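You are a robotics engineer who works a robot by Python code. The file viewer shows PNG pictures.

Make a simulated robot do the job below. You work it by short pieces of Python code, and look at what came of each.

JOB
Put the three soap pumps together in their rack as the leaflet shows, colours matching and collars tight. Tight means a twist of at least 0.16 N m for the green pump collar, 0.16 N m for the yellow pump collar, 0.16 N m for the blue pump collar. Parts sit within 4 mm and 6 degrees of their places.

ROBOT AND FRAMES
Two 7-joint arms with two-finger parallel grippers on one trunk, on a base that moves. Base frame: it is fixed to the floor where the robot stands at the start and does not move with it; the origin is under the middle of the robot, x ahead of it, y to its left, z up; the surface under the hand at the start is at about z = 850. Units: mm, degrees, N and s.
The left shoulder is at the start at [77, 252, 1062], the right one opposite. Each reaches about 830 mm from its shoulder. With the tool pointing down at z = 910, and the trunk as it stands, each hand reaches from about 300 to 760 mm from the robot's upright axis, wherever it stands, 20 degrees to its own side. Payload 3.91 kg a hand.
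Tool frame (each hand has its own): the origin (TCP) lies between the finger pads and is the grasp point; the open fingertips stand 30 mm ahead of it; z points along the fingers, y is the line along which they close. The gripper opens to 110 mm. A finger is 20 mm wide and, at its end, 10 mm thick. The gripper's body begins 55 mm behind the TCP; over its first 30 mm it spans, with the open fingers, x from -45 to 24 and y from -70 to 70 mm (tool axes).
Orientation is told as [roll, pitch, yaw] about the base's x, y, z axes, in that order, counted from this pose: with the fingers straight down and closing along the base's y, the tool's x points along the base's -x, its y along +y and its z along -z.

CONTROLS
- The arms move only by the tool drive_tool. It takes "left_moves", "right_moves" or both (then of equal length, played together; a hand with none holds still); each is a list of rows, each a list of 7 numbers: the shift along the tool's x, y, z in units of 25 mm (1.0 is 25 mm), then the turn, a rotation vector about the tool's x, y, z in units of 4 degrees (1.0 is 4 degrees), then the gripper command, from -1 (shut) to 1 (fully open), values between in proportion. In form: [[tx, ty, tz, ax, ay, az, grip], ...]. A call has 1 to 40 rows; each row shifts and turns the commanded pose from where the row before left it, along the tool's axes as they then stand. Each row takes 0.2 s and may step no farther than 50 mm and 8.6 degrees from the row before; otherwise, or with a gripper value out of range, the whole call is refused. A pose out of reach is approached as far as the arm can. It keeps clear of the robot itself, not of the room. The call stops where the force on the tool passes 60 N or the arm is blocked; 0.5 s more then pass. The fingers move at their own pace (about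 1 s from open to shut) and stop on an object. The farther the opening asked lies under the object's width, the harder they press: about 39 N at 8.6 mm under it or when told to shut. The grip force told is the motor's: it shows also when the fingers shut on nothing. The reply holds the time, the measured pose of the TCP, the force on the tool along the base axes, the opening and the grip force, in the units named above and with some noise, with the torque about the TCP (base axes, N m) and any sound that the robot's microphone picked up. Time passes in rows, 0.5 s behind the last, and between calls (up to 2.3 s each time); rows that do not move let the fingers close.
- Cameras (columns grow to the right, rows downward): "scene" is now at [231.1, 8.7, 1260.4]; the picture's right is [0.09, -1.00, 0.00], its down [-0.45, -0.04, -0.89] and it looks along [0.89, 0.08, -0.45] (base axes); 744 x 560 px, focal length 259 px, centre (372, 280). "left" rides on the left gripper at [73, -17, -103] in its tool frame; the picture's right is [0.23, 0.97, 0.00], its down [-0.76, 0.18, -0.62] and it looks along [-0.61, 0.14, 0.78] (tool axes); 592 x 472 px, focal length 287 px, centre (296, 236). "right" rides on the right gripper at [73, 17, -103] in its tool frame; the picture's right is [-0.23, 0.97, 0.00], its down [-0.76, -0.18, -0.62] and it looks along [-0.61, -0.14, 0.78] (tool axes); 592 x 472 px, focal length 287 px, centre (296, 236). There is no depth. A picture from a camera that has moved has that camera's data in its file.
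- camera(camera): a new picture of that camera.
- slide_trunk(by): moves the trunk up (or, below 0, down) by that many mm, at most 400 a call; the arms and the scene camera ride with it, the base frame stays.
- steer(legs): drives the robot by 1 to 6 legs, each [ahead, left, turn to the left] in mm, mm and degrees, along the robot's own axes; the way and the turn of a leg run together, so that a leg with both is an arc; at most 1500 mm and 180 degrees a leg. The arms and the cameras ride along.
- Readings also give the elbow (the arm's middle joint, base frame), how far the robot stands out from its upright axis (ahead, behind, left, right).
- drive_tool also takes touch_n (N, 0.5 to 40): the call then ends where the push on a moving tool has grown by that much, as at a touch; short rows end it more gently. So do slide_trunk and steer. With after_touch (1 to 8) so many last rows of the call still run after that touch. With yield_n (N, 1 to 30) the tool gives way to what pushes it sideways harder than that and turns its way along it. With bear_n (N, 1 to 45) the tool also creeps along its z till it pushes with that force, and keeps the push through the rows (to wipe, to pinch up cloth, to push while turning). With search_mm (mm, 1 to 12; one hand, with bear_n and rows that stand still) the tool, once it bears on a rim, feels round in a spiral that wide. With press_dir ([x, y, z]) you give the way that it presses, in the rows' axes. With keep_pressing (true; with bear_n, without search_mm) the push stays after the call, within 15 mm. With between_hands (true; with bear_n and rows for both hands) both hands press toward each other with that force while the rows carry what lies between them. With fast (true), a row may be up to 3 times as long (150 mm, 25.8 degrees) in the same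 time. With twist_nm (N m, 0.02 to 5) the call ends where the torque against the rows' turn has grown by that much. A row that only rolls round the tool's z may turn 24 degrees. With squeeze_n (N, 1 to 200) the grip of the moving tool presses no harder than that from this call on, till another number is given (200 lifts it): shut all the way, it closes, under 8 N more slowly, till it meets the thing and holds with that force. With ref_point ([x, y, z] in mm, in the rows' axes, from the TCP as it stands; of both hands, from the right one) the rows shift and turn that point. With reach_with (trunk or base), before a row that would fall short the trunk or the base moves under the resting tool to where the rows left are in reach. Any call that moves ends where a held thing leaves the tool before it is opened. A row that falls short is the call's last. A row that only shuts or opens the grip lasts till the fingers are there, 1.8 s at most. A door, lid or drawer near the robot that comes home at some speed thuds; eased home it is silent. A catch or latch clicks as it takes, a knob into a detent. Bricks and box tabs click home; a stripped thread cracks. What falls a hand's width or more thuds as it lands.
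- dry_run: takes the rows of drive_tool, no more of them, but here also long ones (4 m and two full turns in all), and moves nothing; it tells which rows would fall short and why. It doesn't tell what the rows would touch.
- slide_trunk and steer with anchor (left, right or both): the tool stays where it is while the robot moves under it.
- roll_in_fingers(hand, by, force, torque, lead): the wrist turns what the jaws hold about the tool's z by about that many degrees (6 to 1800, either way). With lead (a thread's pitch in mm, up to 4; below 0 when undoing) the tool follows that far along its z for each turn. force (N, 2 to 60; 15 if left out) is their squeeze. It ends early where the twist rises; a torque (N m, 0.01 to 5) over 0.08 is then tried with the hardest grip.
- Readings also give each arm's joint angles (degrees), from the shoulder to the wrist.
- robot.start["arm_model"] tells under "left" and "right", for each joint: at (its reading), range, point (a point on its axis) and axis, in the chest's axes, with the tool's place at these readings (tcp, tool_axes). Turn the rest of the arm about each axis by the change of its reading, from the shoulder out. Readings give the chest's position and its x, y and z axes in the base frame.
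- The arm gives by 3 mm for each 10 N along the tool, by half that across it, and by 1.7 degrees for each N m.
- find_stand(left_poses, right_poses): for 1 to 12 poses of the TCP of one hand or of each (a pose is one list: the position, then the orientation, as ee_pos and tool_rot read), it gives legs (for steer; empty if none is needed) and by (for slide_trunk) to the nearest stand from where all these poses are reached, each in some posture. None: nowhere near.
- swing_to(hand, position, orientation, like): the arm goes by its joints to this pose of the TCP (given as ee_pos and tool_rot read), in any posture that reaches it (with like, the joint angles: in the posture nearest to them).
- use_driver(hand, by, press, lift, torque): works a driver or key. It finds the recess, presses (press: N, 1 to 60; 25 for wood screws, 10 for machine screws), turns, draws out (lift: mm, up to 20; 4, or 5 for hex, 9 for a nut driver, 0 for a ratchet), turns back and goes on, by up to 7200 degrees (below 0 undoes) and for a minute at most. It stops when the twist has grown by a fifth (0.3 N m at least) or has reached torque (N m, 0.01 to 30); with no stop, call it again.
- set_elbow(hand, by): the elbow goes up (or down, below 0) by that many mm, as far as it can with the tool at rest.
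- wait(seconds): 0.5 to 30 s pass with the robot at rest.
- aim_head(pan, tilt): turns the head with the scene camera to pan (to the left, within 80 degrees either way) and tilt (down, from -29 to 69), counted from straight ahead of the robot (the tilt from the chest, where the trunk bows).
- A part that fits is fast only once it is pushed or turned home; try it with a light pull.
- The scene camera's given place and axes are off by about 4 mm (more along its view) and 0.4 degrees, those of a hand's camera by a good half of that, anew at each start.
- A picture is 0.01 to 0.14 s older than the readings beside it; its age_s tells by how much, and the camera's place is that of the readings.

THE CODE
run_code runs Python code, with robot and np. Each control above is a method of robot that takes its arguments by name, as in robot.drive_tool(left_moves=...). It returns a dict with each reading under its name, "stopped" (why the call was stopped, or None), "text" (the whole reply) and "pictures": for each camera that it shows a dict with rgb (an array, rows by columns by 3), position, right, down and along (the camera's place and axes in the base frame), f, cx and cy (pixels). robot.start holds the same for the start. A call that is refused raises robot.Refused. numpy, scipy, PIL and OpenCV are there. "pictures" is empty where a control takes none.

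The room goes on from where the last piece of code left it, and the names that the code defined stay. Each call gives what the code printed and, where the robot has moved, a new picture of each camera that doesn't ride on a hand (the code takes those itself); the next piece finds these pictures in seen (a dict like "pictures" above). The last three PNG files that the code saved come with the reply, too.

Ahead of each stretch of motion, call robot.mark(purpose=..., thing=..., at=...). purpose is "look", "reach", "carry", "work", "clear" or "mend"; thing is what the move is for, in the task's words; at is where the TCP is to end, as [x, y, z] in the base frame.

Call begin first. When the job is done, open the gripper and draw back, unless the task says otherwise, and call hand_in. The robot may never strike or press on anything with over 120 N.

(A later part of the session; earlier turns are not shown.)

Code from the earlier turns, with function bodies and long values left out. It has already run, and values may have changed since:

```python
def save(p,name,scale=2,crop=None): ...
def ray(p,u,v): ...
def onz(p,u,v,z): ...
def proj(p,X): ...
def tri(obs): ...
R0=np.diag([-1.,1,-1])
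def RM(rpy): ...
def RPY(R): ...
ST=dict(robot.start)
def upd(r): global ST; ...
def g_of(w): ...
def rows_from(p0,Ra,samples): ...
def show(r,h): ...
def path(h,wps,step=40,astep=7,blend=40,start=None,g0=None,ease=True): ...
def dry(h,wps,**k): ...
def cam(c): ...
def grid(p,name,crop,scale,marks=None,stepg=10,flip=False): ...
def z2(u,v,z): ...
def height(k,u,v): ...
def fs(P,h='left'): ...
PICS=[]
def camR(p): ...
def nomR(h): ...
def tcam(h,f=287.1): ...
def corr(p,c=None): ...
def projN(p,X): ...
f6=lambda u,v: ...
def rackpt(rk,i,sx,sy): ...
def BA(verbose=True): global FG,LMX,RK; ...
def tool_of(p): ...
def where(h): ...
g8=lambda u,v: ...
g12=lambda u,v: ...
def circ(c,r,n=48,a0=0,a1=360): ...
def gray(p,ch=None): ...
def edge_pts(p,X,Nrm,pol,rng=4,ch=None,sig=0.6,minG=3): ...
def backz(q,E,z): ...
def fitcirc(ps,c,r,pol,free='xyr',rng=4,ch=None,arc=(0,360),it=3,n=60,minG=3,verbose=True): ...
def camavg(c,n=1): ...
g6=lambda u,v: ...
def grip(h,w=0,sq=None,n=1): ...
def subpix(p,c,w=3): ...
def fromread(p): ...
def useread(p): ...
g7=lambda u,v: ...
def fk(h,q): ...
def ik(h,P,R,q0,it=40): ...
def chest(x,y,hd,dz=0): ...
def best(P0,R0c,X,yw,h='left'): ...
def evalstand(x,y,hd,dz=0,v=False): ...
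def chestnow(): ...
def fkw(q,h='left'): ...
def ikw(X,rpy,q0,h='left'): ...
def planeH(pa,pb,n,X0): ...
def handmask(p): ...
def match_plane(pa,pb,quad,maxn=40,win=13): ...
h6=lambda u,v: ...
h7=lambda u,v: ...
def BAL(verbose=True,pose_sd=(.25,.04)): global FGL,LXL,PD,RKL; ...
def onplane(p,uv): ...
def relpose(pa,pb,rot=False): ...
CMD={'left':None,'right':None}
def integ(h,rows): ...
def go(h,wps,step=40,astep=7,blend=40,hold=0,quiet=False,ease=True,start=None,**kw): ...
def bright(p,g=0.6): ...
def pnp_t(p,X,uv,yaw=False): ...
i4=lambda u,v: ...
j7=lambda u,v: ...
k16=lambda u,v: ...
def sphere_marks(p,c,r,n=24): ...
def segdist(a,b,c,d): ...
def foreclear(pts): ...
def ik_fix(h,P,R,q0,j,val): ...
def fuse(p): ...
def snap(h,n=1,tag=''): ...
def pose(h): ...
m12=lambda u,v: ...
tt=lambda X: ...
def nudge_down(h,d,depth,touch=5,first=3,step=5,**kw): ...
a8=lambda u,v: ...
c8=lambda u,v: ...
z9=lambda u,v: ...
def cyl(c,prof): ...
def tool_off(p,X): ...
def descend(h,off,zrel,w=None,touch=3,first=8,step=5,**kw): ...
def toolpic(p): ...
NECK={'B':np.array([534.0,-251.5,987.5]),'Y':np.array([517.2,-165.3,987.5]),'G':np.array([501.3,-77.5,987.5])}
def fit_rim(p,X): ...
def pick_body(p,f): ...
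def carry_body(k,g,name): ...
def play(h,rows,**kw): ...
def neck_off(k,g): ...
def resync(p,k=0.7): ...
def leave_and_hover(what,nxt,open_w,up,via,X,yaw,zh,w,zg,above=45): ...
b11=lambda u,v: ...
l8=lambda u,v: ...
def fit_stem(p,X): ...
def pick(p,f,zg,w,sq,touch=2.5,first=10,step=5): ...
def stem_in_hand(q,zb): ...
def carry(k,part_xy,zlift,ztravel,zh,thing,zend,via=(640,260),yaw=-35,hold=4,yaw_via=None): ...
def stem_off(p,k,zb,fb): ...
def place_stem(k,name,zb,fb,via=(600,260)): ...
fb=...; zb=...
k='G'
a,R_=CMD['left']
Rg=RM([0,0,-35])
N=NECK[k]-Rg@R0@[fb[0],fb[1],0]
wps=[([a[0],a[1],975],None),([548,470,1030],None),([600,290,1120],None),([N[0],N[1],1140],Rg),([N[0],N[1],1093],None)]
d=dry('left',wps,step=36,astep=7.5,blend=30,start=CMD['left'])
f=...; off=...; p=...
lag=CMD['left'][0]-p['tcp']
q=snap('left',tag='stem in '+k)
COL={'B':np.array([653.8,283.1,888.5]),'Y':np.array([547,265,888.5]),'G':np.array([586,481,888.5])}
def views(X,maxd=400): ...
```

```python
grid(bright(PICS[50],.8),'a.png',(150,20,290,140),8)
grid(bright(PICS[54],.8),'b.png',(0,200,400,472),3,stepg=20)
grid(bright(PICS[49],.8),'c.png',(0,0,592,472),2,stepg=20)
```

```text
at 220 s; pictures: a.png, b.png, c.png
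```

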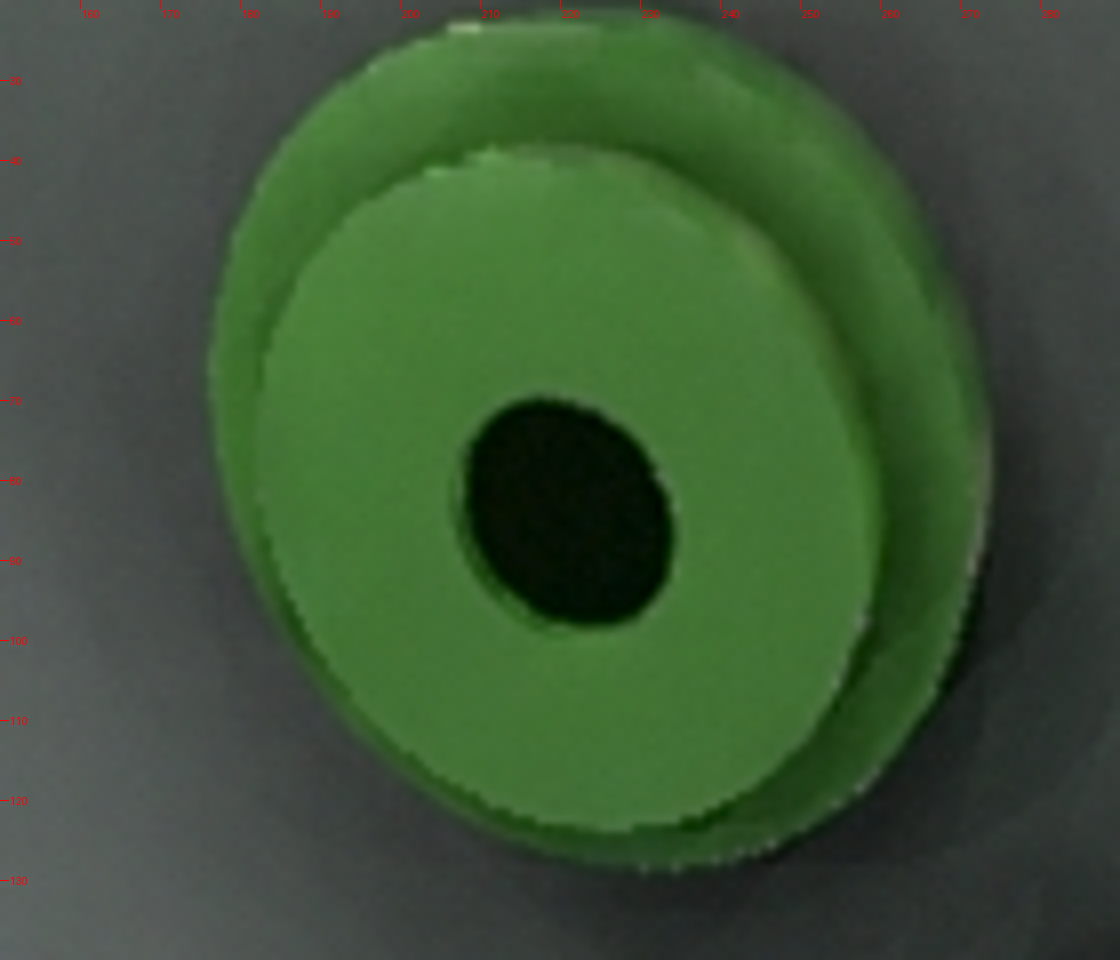

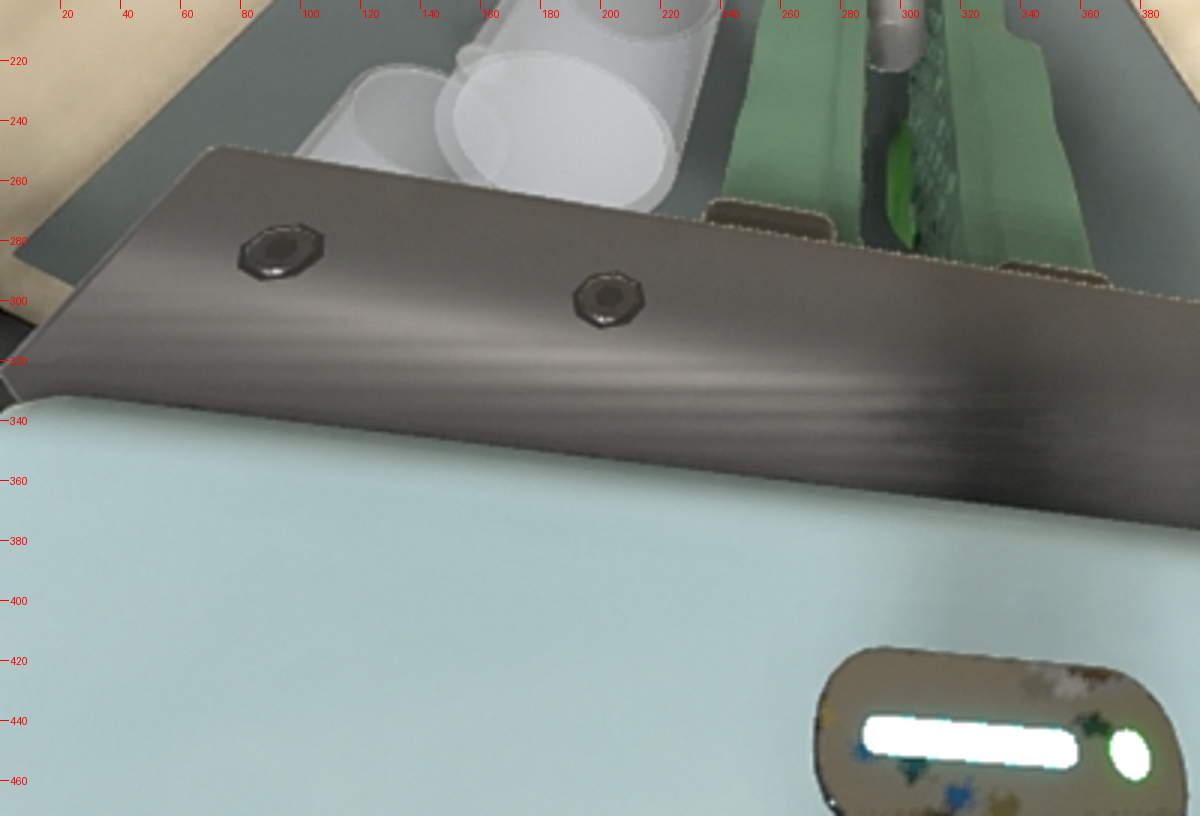

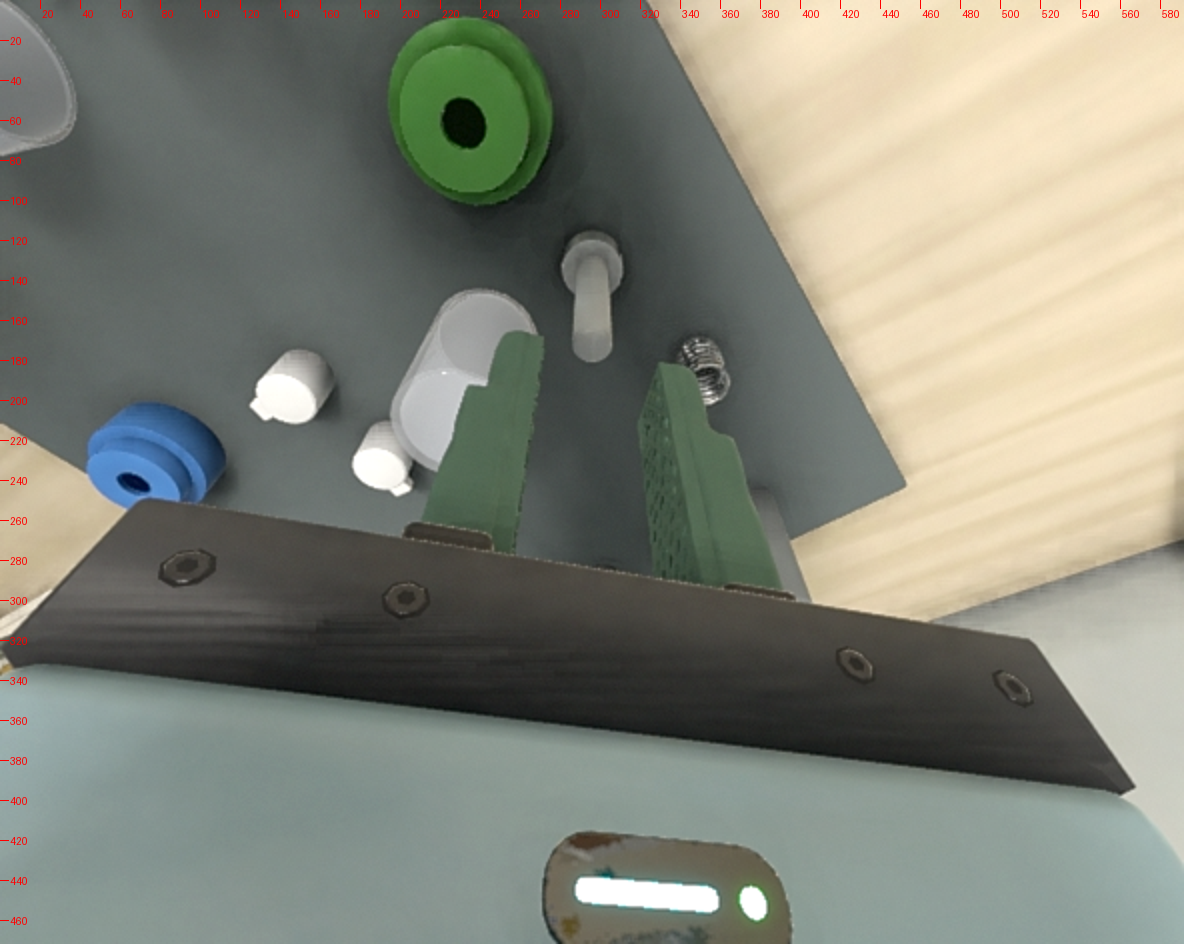

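```python
ps=[PICS[49],PICS[50]]
fh,Eh=fitcirc(ps,[586,481,888.5],6.2,+1,free='xyr',rng=8)
fh,Eh=fitcirc(ps,fh[:3],fh[3],+1,free='xyzr',rng=3,arc=(-90,90))
ft,Et=fitcirc(ps,[fh[0],fh[1],888.5],18.3,-1,free='xyr',rng=4)
fs,Es=fitcirc(ps,[fh[0],fh[1],877],23.5,-1,free='zr',rng=5,arc=(110,250),ch=1)
fb_,Eb=fitcirc(ps,[fh[0],fh[1],854],23.5,-1,free='r',rng=5,arc=(-50,50),ch=1)
grid(bright(PICS[50],.8),'a.png',(160,0,290,140),8,marks=[Eh[1],Et[1],Es[1],Eb[1]])
grid(bright(PICS[49],.8),'b.png',(30,150,230,270),6)
grid(bright(PICS[45],.8),'c.png',(0,0,592,330),2,stepg=20)
```

```text
circle [590.58 482.54 888.5    6.18] n [60, 60] mad 0.173
circle [590.79 481.95 885.57   6.19] n [60, 56] mad 0.128
circle [590.62 482.94 888.5   17.76] n [60, 51] mad 0.223
Traceback (most recent call last):
  File "code97", line 6, in <module>
    fs,Es=fitcirc(ps,[fh[0],fh[1],877],23.5,-1,free='zr',rng=5,arc=(110,250),ch=1)
          ~~~~~~~^^^^^^^^^^^^^^^^^^^^^^^^^^^^^^^^^^^^^^^^^^^^^^^^^^^^^^^^^^^^^^^^^
  File "code22", line 35, in fitcirc
    X=circ(cc,v['r'],n,a+arc[0],a+arc[1]);Es.append(edge_pts(p,X,(X-cc)/v['r'],pol,rng if k==0 else max(1.5,rng/2),ch,minG=minG))
                                                    ~~~~~~~~^^^^^^^^^^^^^^^^^^^^^^^^^^^^^^^^^^^^^^^^^^^^^^^^^^^^^^^^^^^^^^^^^^^^
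  File "code22", line 13, in edge_pts
    q=corr(p);g=gaussian_filter(gray(p,ch),sig)
                                ~~~~^^^^^^
  File "code22", line 10, in gray
    return a.mean(2) if ch is None else a@np.array(ch,float)
                                        ~^~~~~~~~~~~~~~~~~~~
ValueError: matmul: Input operand 1 does not have enough dimensions (has 0, gufunc core with signature (n?,k),(k,m?)->(n?,m?) requires 1)
at 220 s; pictures: none, as the robot has not moved
```

```python
CH={'G':[-.5,1,-.5],'B':[-1,0,1],'Y':[.5,.5,-1]}
ft,Et=fitcirc(ps,[fh[0],fh[1],886],18.0,-1,free='xyzr',rng=3)
fs,Es=fitcirc(ps,[ft[0],ft[1],876],23.5,-1,free='zr',rng=5,arc=(60,300),ch=CH['G'])
fb_,Eb=fitcirc(ps,[ft[0],ft[1],854],23.5,-1,free='r',rng=5,arc=(-50,50),ch=CH['G'])
grid(bright(PICS[50],.8),'a.png',(160,0,290,140),8,marks=[Eh[1],Et[1],Es[1],Eb[1]])
grid(bright(PICS[49],.8),'b.png',(30,150,230,270),6)
grid(bright(PICS[45],.8),'c.png',(0,0,592,330),2,stepg=20)
```

```text
circle [590.9  481.94 884.64  18.27] n [59, 45] mad 0.189
circle [590.9  481.94 875.19  23.83] n [60, 60] mad 0.206
circle [590.9  481.94 854.    23.06] n [60, 60] mad 0.127
at 220 s; pictures: a.png, b.png, c.png
```

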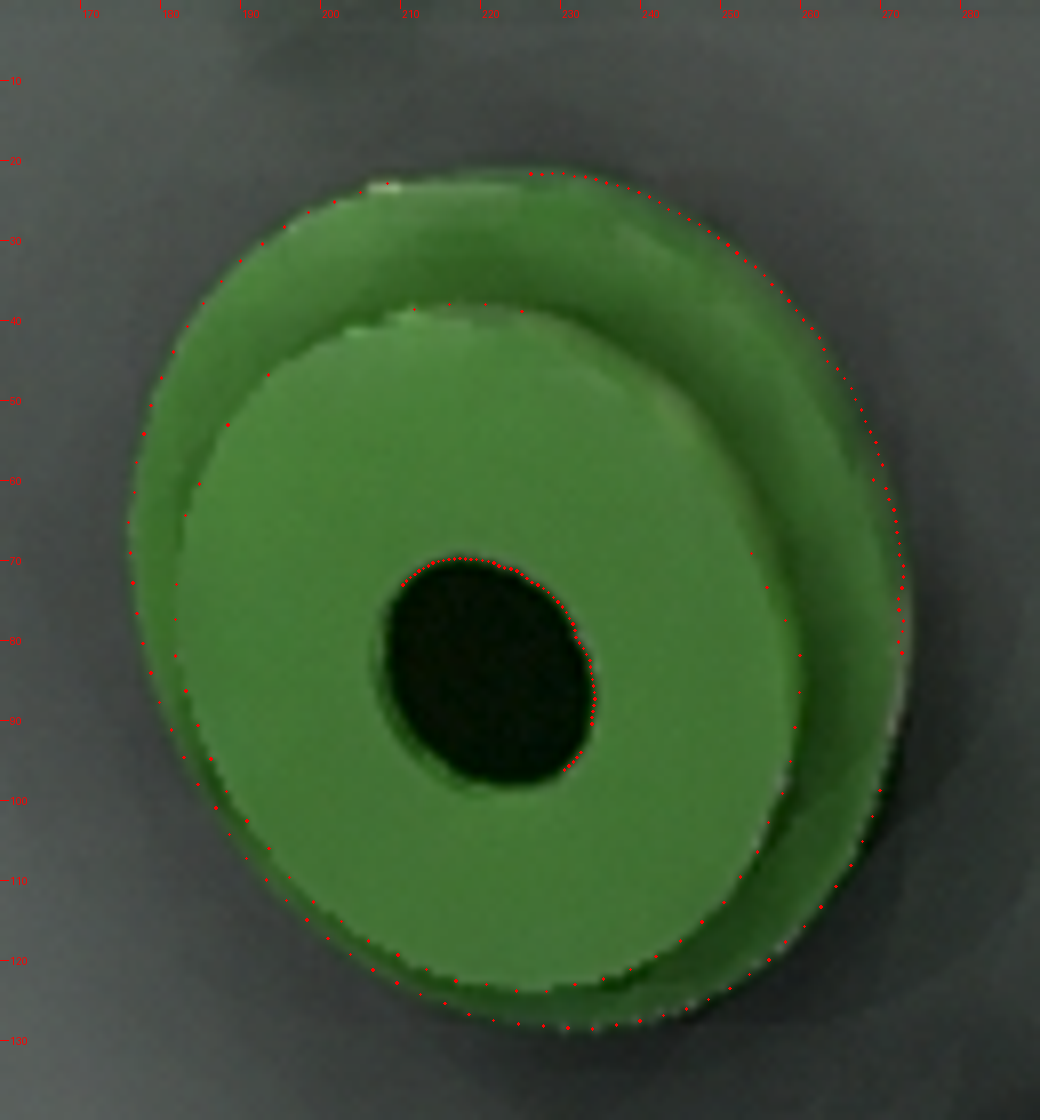

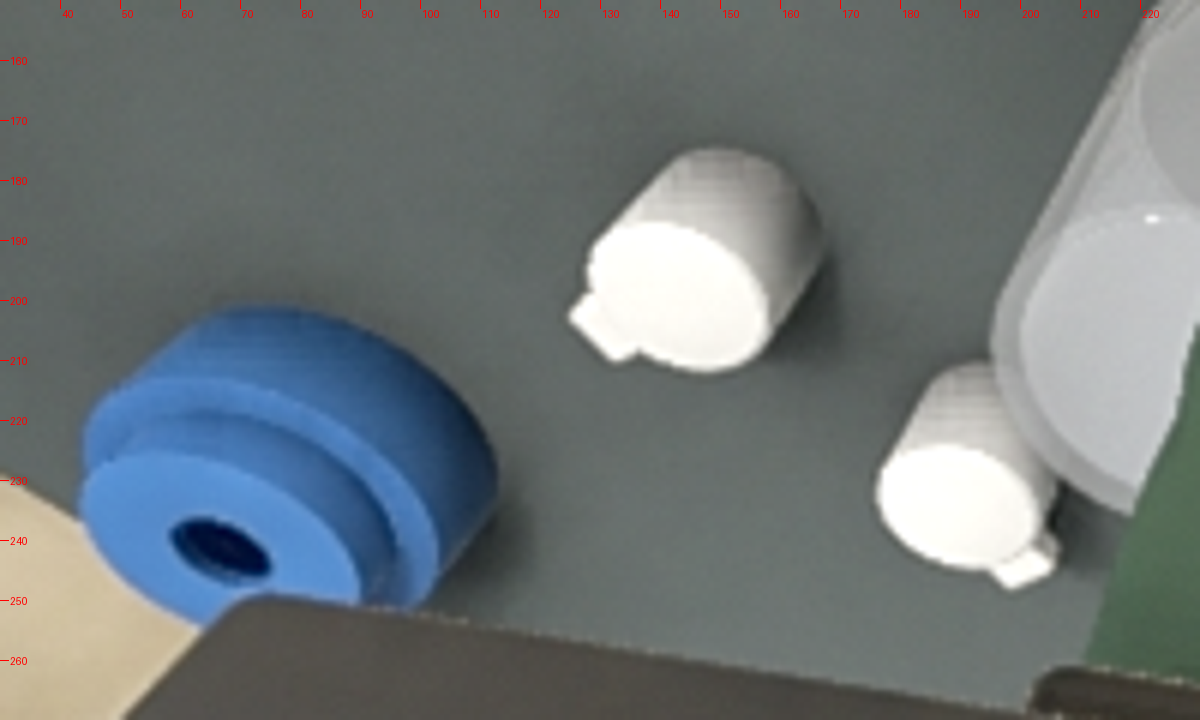

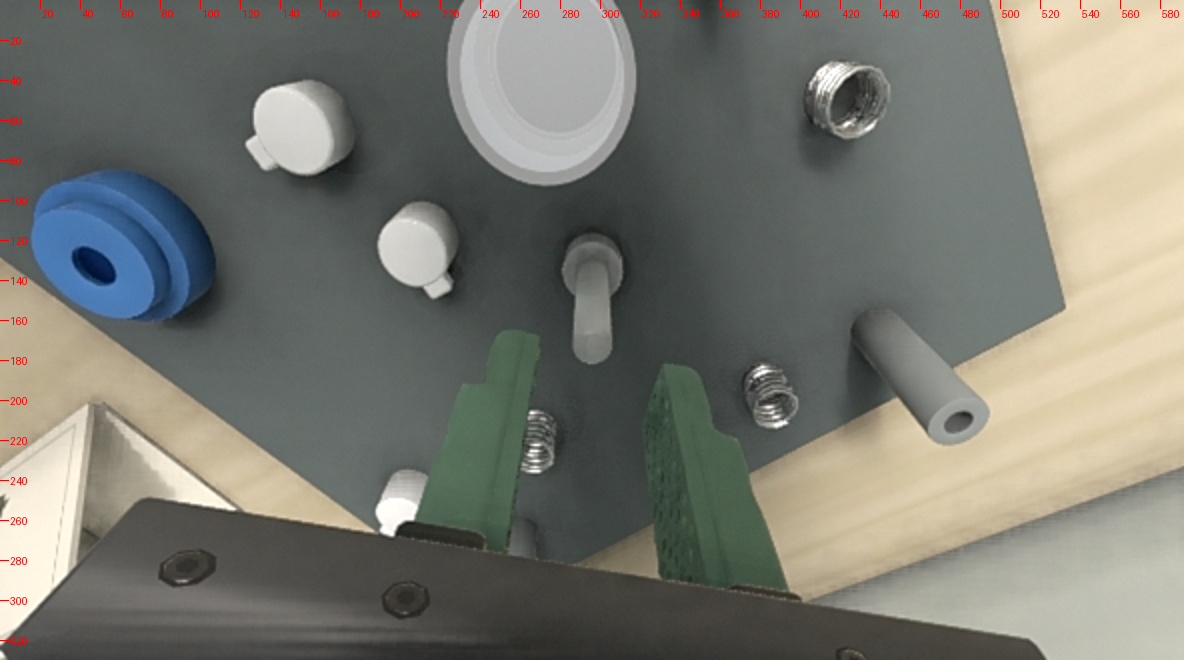

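```python
for sgn,n in [(1,12),(-1,5)]:
    print(robot.dry_run(left_moves=[[0,0,0,0,0,sgn*5,-1]]*n)['text'])
fB,EB=fitcirc(PICS[45],[653.8,283.1,885.5],6.2,+1,free='xy',rng=10,arc=(-90,90))
fB,EB=fitcirc(PICS[45],fB[:3],6.2,+1,free='xy',rng=3,arc=(-90,90))
COL['B']=fB[:3];COL['G']=np.array([590.8,482,885.5]);COL['Y'][2]=885.5
a,R_=CMD['left'];X=COL['B']
wps=[([a[0],a[1],1095],None,g_of(30)),([600,200,1070],None,g_of(50)),([X[0],X[1],975],[0,0,-10],g_of(64)),([X[0],X[1],930],None),([X[0],X[1],887],None)]
d=dry('left',wps,step=40,astep=8,blend=40,start=CMD['left'])
```

```text
every row is in reach
left hand would fall short: row 5 (row 5: joint 2, 7 at its end (1 is at the shoulder); short by 3.0 mm and 4.0 degrees; another posture of the arm reaches the last pose; with reach_with the robot looks for a place from which the rows are in reach)
circle [654.67 283.73 885.5    6.2 ] n [60] mad 0.067
circle [654.67 283.73 885.5    6.2 ] n [60] mad 0.067
16 every row is in reach
at 220 s; pictures: scene
```

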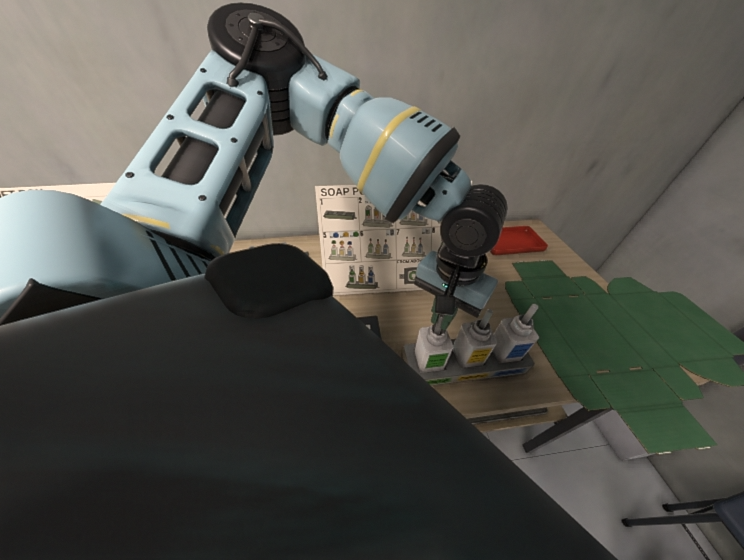

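```python
p=leave_and_hover('stem in the green bottle','blue collar',30,1095,[([600,200,1070],None,g_of(50))],COL['B'],-10,930,64,887)
def fit_col(p,k,c0,zt=885.5):
    fh,Eh=fitcirc(p,[c0[0],c0[1],zt],6.2,+1,free='xy',rng=12,arc=(-80,80))
    fh,Eh=fitcirc(p,fh[:3],6.2,+1,free='xyr',rng=3,arc=(-100,100))
    fs,Es=fitcirc(p,[fh[0],fh[1],854],23.3,-1,free='xyr',rng=4,arc=(-80,80),ch=CH[k])
    ft,Et=fitcirc(p,[fh[0],fh[1],zt],18.2,0,free='xyr',rng=2,arc=(-100,100))
    u,v=proj(corr(p),[fh[0],fh[1],zt-10])
    grid(bright(p,.8),'a.png',(u-80,v-70,u+80,v+70),6,marks=Eh+Es+Et)
    return fh,fs,ft
fh,fs,ft=fit_col(p,'B',COL['B']);save(p,'b.png')
```

```text
15 every row is in reach
t 220.2 stopped None pos [501.3, -75.9, 1051.3] rot [0.2, 0.2, -35.0] F [0.2, -0.1, -0.9] T [0.0, 0.0, 0.01] w 29.7 gf 0.1 q [-44.5, 142.2, 51.3, 120.8, 104.9, -63.6, 79.8]
t 223.9 stopped None pos [657.3, 283.7, 930.5] rot [0.2, -0.2, -9.9] F [0.2, -0.7, 0.1] T [-0.03, 0.01, 0.0] w 63.7 gf 0.0 q [-33.9, 62.2, 41.8, 115.8, 69.5, -90.9, 40.1]
pic 57 hover blue collar read [657.3 283.7 930.5] pic-read [ 1.16 -0.23  0.23] fk-read [-1.89  0.07  0.92] cmd-read [-2.63  0.03 -0.5 ]
circle [654.93 283.52 885.5    6.2 ] n [60] mad 0.036
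circle [655.16 283.56 885.5    6.39] n [60] mad 0.044
circle [656.24 283.94 854.    23.58] n [58] mad 0.068
circle [655.1  283.56 885.5   17.79] n [59] mad 0.056
at 224 s; pictures: scene, a.png, b.png
```

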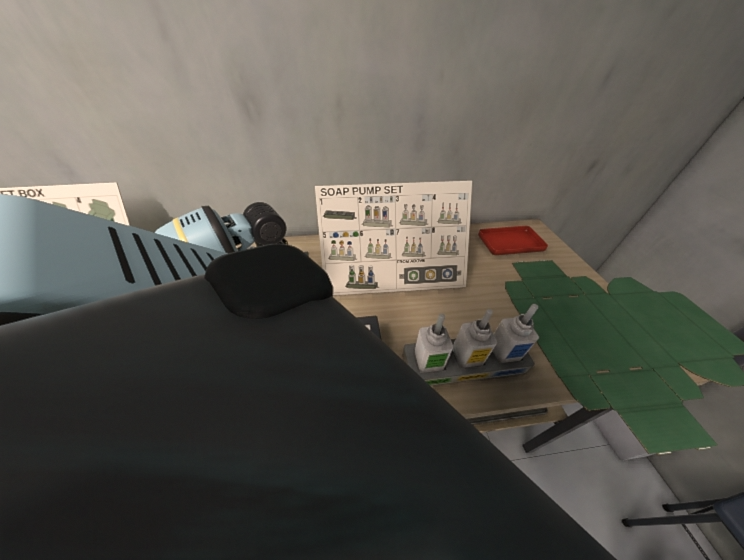

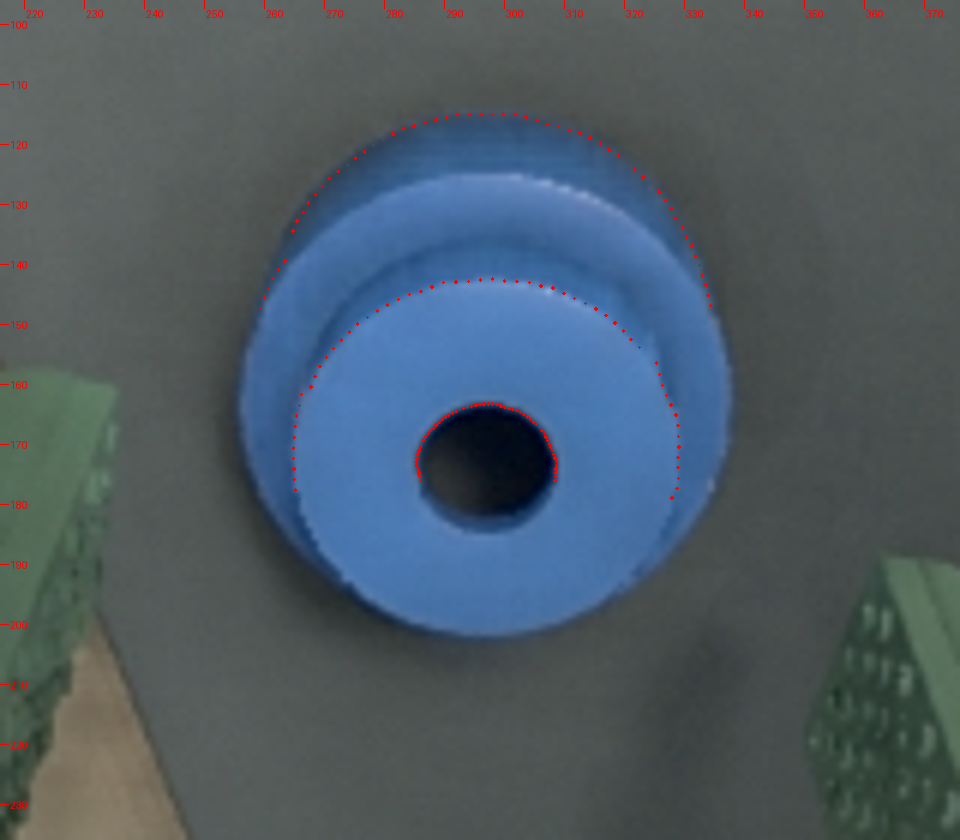

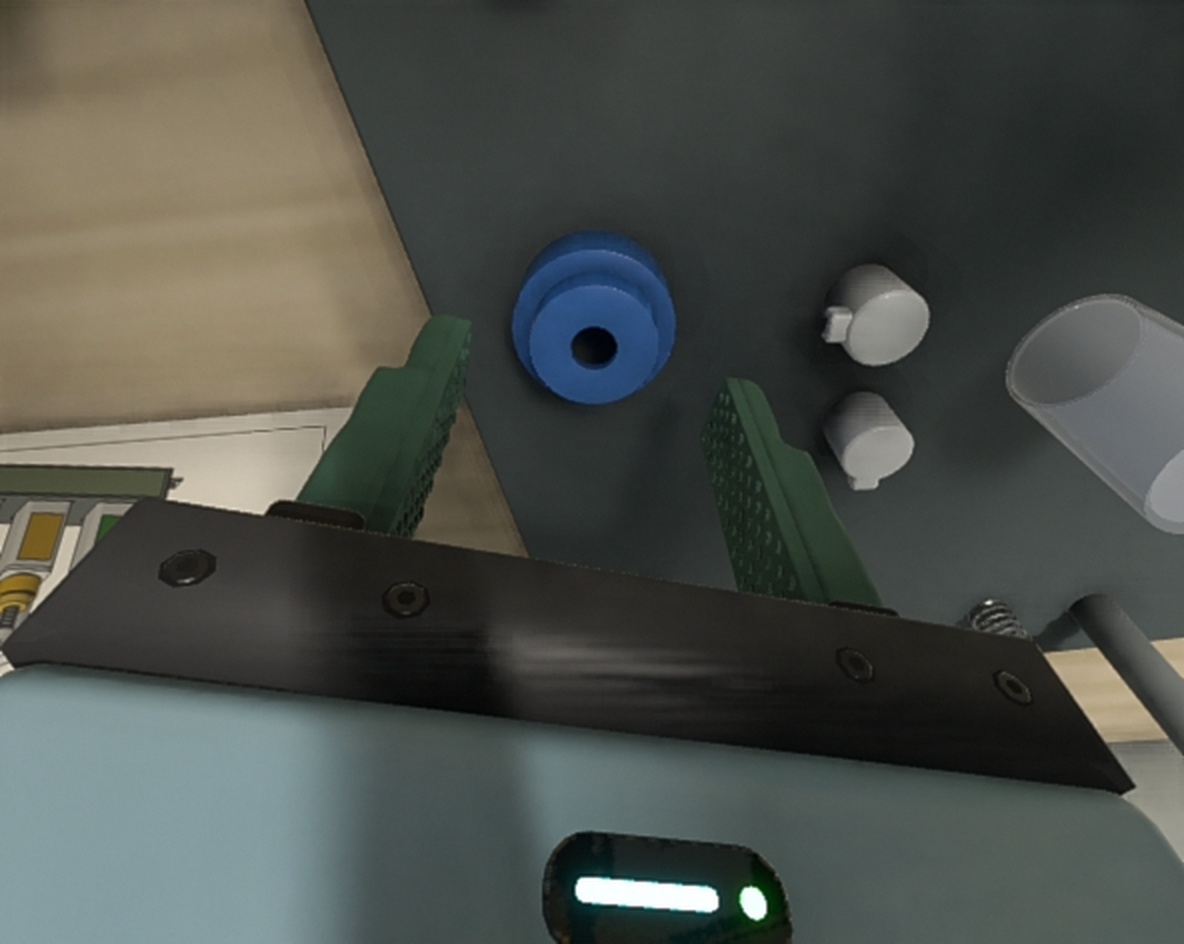

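```python
print(ST['left_elbow'] if 'left_elbow' in ST else [k for k in ST])
f=np.array([656.0,283.8,884])
q=pick(p,f,887.5,60,14,touch=3,first=10,step=6)
def col_in_hand(q,k,ztop):
    tp=toolpic(q)
    fh,Eh=fitcirc(tp,[0,-.6,ztop],6.4,+1,free='xy',rng=12,arc=(-80,80))
    fh,Eh=fitcirc(tp,fh[:3],6.4,+1,free='xyr',rng=3,arc=(-100,100))
    fs,Es=fitcirc(tp,[fh[0],fh[1],ztop-30],23.5,-1,free='xy',rng=4,arc=(-55,55),ch=CH[k])
    ft,Et=fitcirc(tp,[fh[0],fh[1],ztop],18,0,free='xyr',rng=2,arc=(-100,100))
    grid(bright(q,.8),'a.png',(200,110,400,290),5,marks=Eh+Es+Et)
    return fh,fs,ft
if q is not None:
    zt=884-q['tcp'][2];print(zt)
    ch_,cs_,ct_=col_in_hand(q,'B',zt)
```

```text
[436.2, 502.2, 1125.9]
t 226.7 stopped stopped in row 9 (left hand): the force on the tool changed by as much as was asked; the commanded pose now lies on the row's line, as far along as the tool got pos [655.9, 284.1, 888.6] rot [0.2, -0.2, -9.9] F [0.5, -0.1, -0.5] T [0.02, 0.0, -0.01] w 60.2 gf 0.0 q [-32.5, 62.0, 33.8, 112.7, 66.2, -84.3, 39.8]
TOUCH
at 227 s; pictures: scene
```

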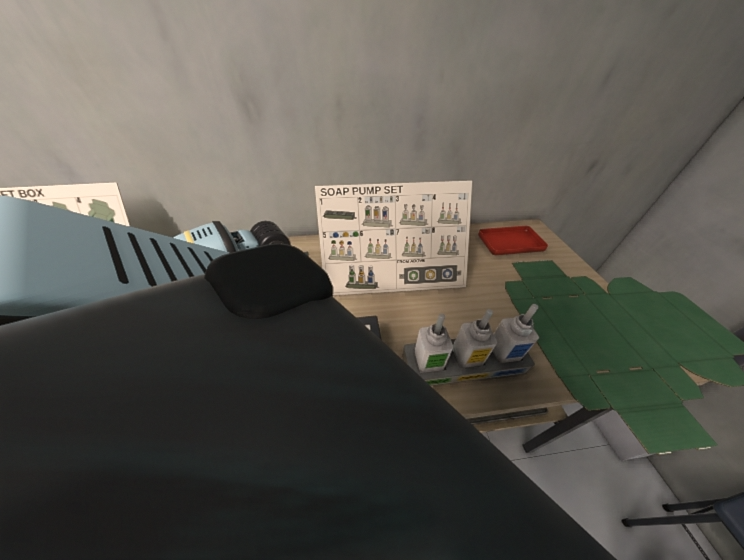

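```python
q=snap('left',tag='at blue collar');save(q,'b.png')
ps=[p,q]
f1,E1=fitcirc(ps,[655.5,283.7,885],18,0,free='xyzr',rng=3,arc=(-100,100))
f2,E2=fitcirc(ps,[655.5,283.7,854],23.5,-1,free='xyzr',rng=3,arc=(-55,55),ch=CH['B'])
grid(bright(q,.8),'a.png',(200,110,400,290),5,marks=[E1[1],E2[1]])
```

```text
pic 58 at blue collar read [655.9 284.1 888.6] pic-read [ 0.83 -0.94 -1.99] fk-read [-1.75 -0.27 -0.26] cmd-read [-1.46  0.35 -0.75]
circle [654.91 283.46 885.82  17.71] n [59, 59] mad 0.07
circle [654.54 283.72 857.29  22.85] n [60, 60] mad 0.065
at 227 s; pictures: b.png, a.png
```

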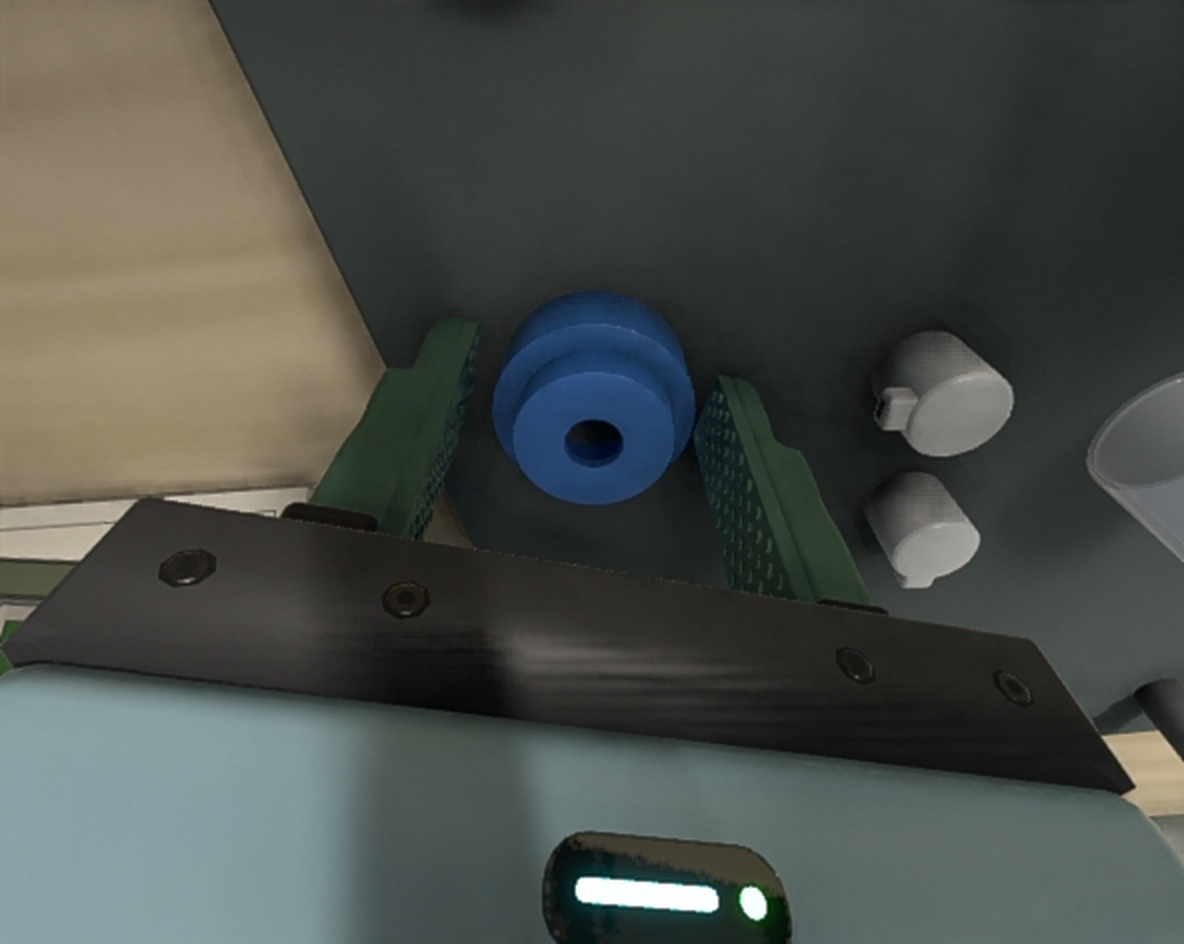

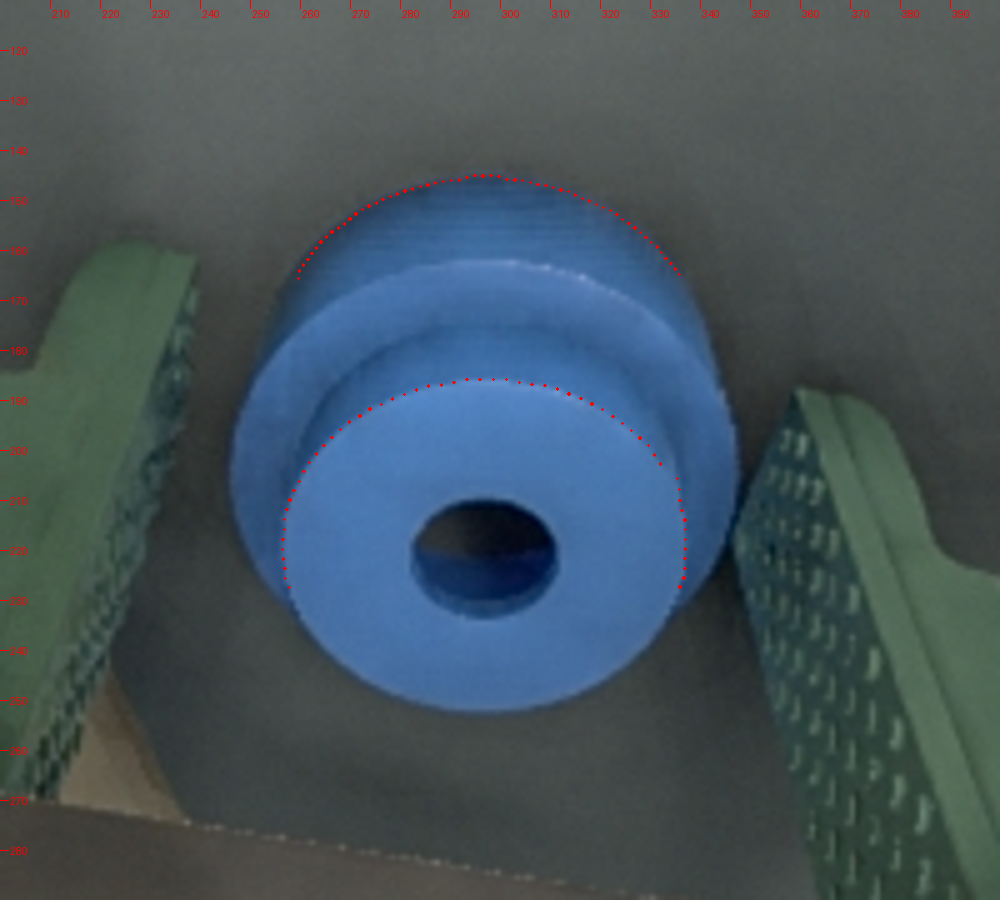

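```python
MAT=857.0;CH_H=28.6;CR=22.9;CU=17.72;CHOLE=6.35
a,R_=CMD['left']
rows=rows_from(a,R_,[(a+[0,0,2.5],R_,g_of(52))])+[[0,0,0,0,0,0,-1]]
r=play('left',rows,squeeze_n=14)
q=snap('left',tag='blue collar held')
def col_in_hand(q,k,ztop):
    tp=toolpic(q)
    fh,Eh=fitcirc(tp,[0,-.6,ztop],CHOLE,+1,free='xy',rng=12,arc=(-80,80),verbose=False)
    fh,Eh=fitcirc(tp,fh[:3],CHOLE,+1,free='xy',rng=3,arc=(-100,100))
    ft,Et=fitcirc(tp,[fh[0],fh[1],ztop],CU,0,free='xyz',rng=2,arc=(-180,180),n=90)
    fs,Es=fitcirc(tp,[ft[0],ft[1],ft[2]-CH_H],CR,-1,free='xy',rng=4,arc=(-55,55),ch=CH[k])
    grid(bright(q,.8),'a.png',(200,110,400,290),5,marks=Eh+Es+Et)
    return fh,fs,ft
zt=MAT+CH_H-q['tcp'][2];print(zt)
ch_,cs_,ct_=col_in_hand(q,'B',zt)
```

```text
t 228.2 stopped None pos [655.9, 284.7, 890.8] rot [0.2, -0.2, -9.9] F [-0.8, 0.3, 0.0] T [0.03, 0.01, -0.03] w 44.9 gf 11.3 q [-32.5, 62.0, 34.3, 112.8, 66.4, -84.8, 39.7]
pic 59 blue collar held read [655.9 284.7 890.8] pic-read [ 0.06 -1.06 -1.76] fk-read [-1.13 -0.61  0.33] cmd-read [-1.46 -0.25 -0.45]
-4.7234088603865985
circle [-1.33 -0.35 -4.72  6.35] n [60] mad 0.039
circle [-1.58 -0.35 -4.25 17.72] n [90] mad 0.038
circle [ -1.92  -0.28 -32.85  22.9 ] n [60] mad 0.048
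at 228 s; pictures: scene, a.png
```

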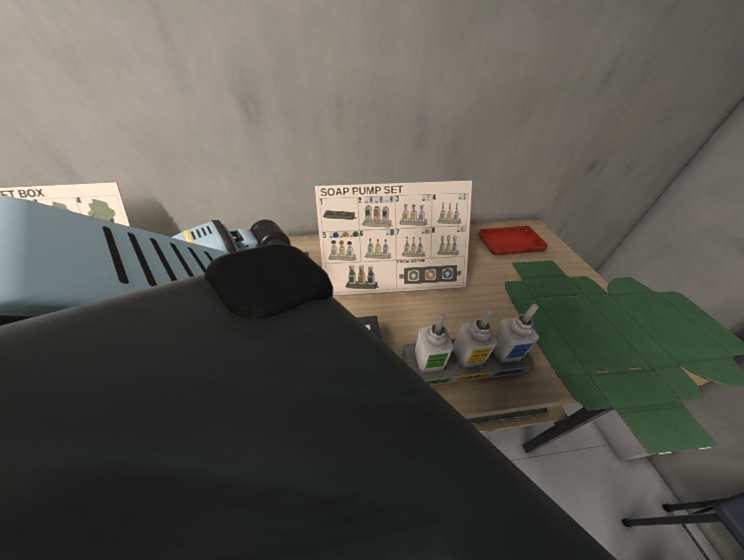

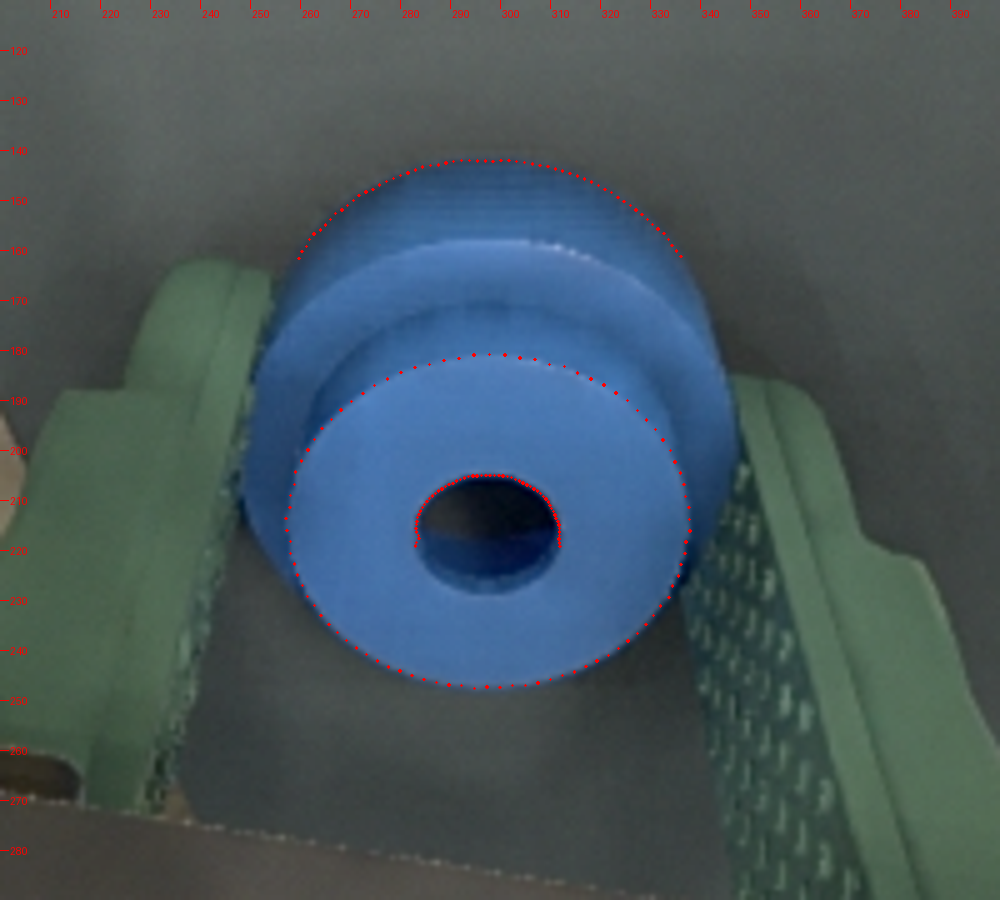

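```python
cin=np.array([-1.5,-0.35]);ztop=-4.3
p=carry('B',cin,950,1115,1058,'blue collar',1012,via=(610,170),yaw=52,hold=4,yaw_via=10)
if p is not None:
    grid(bright(p,.6),'a.png',(230,100,370,260),7)
    save(p,'b.png')
```

```text
23 left hand would fall short: row 18, 19, 20, 21 (row 18: joint 1, 2 at its end (1 is at the shoulder); short by 5.0 mm and 0.0 degrees; another posture of the arm reaches the last pose; with reach_with the robot looks for a place from which the rows are in reach)
at 228 s; pictures: scene
```

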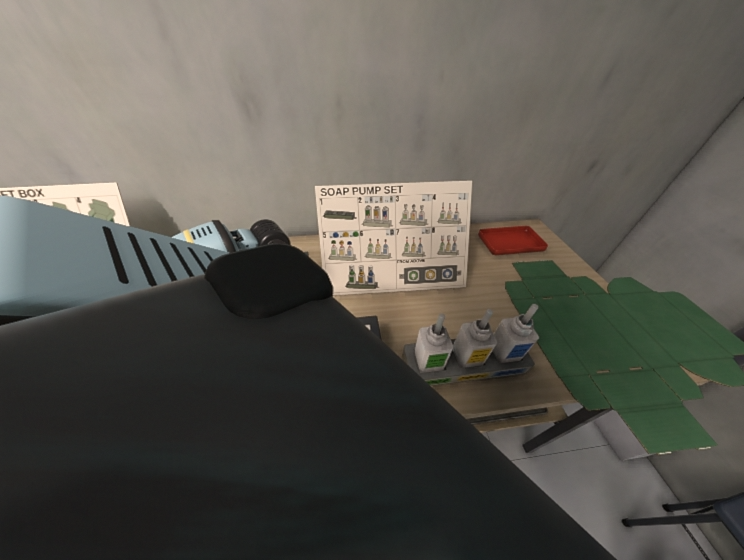

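```python
def carry_wps(k,part_xy,zlift,ztravel,zh,via,yaw,yaw_via=None,zvia=None):
    a,R_=CMD['left'];Rg=RM([0,0,yaw]);N=NECK[k]-Rg@R0@[part_xy[0],part_xy[1],0]
    return [([a[0],a[1],zlift],None)]+([([via[0],via[1],ztravel-15 if zvia is None else zvia],None if yaw_via is None else [0,0,yaw_via])] if via else [])+[([N[0],N[1],ztravel],Rg),([N[0],N[1],zh],None)]
for zl,zt_,via,yaw in [(950,1115,(610,170),30),(950,1115,(610,170),-35),(950,1140,(610,170),52),(1000,1140,(600,230),52),(950,1115,(550,150),52),(950,1115,(680,100),52),(950,1160,(600,200),52)]:
    w=carry_wps('B',cin,zl,zt_,1058,via,yaw,yaw_via=(yaw-10)/2)+[]
    w.append(([w[-1][0][0],w[-1][0][1],1006],None))
    print(zl,zt_,via,yaw,end=' ');dry('left',w,step=36,astep=7.5,blend=36,start=CMD['left'])
for i in (47,48,32,34,51,52): print(i,PICS[i].get('q'),PICS[i]['tcp'])
print([ (j['at'],j['range']) for j in robot.start['arm_model']['left']['joints']] if 'joints' in robot.start['arm_model']['left'] else robot.start['arm_model']['left'])
```

```text
950 1115 (610, 170) 30 24 left hand would fall short: row 18, 19, 20, 21, 23 (row 18: joint 1, 2 at its end (1 is at the shoulder); short by 20.0 mm and 1.0 degrees; another posture of the arm reaches the last pose; with reach_with the robot looks for a place from which the rows are in reach)
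950 1115 (610, 170) -35 24 left hand would fall short: row 18, 19, 20, 21, 23 (row 18: joint 2 at its end (1 is at the shoulder); short by 21.0 mm and 1.0 degrees; another posture of the arm reaches the last pose; with reach_with the robot looks for a place from which the rows are in reach)
950 1140 (610, 170) 52 25 left hand would fall short: row 18, 19, 20, 21, 24 (row 18: joint 2 at its end (1 is at the shoulder); short by 9.0 mm and 1.0 degrees; another posture of the arm reaches the last pose; with reach_with the robot looks for a place from which the rows are in reach)
1000 1140 (600, 230) 52 26 left hand would fall short: row 19, 20, 21, 22, 25 (row 19: joint 1, 2 at its end (1 is at the shoulder); short by 6.0 mm and 0.0 degrees; another posture of the arm reaches the last pose; with reach_with the robot looks for a place from which the rows are in reach)
950 1115 (550, 150) 52 24 left hand would fall short: row 18, 19, 20, 21, 23 (row 18: joint 1, 2 at its end (1 is at the shoulder); short by 19.0 mm and 1.0 degrees; another posture of the arm reaches the last pose; with reach_with the robot looks for a place from which the rows are in reach)
950 1115 (680, 100) 52 24 left hand would fall short: row 18, 19, 20, 21, 23 (row 18: joint 1, 2 at its end (1 is at the shoulder); short by 22.0 mm and 2.0 degrees; another posture of the arm reaches the last pose; with reach_with the robot looks for a place from which the rows are in reach)
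950 1160 (600, 200) 52 27 left hand would fall short: row 20, 21, 22, 26, 27 (row 20: joint 2 at its end (1 is at the shoulder); short by 34.0 mm and 2.0 degrees; another posture of the arm reaches the last pose; with reach_with the robot looks for a place from which the rows are in reach)
47 [102.1, 18.1, -81.9, 77.8, 88.0, -97.6, 68.6] [ 530.81 -251.85 1091.94]
48 [99.4, 18.7, -84.5, 78.1, 86.1, -93.6, 68.1] [ 534.84 -251.48 1051.28]
32 [114.1, 17.2, -91.3, 74.6, 100.4, -95.2, 66.6] [ 531.59 -252.21 1149.35]
34 [103.5, 18.4, -96.2, 77.8, 92.3, -84.5, 68.1] [ 533.34 -251.81 1023.62]
51 [100.9, 31.9, -80.2, 101.4, 90.1, -98.9, 78.3] [ 514.42 -166.48 1092.44]
52 [97.8, 32.8, -83.0, 102.3, 86.8, -95.1, 77.9] [ 516.35 -163.33 1052.66]
{'at': [31.09, 112.45, 32.86, 126.96, 127.14, -99.06, 46.98], 'range': [[-66.0, 170.0], [-23.0, 147.0], [-147.0, 147.0], [2.0, 144.0], [-164.0, 164.0], [-115.0, 115.0], [-172.0, 172.0]], 'point': [[20.0, 182.0, 0.0], [20.0, 252.0, 0.0], [0.3, 344.3, 32.6], [-31.8, 553.4, 134.7], [19.6, 500.9, 206.6], [121.2, 350.2, 309.6], [150.5, 350.2, 263.1]], 'axis': [[0.0, -1.0, 0.0], [0.8564, 0.0, 0.5164], [0.1972, -0.9242, -0.327], [0.8656, 0.3208, -0.3846], [-0.4864, 0.7212, -0.4932], [-0.6176, -0.6831, -0.3899], [-0.5338, 0.0, 0.8456]], 'slides': [False, False, False, False, False, False, False], 'tcp': [222.6, 350.2, 149.0], 'tool_axes': [[-0.8456, -0.0011, -0.5338], [-0.0009, 1.0, -0.0006], [0.5338, 0.0, -0.8456]]}
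at 228 s; pictures: scene
```

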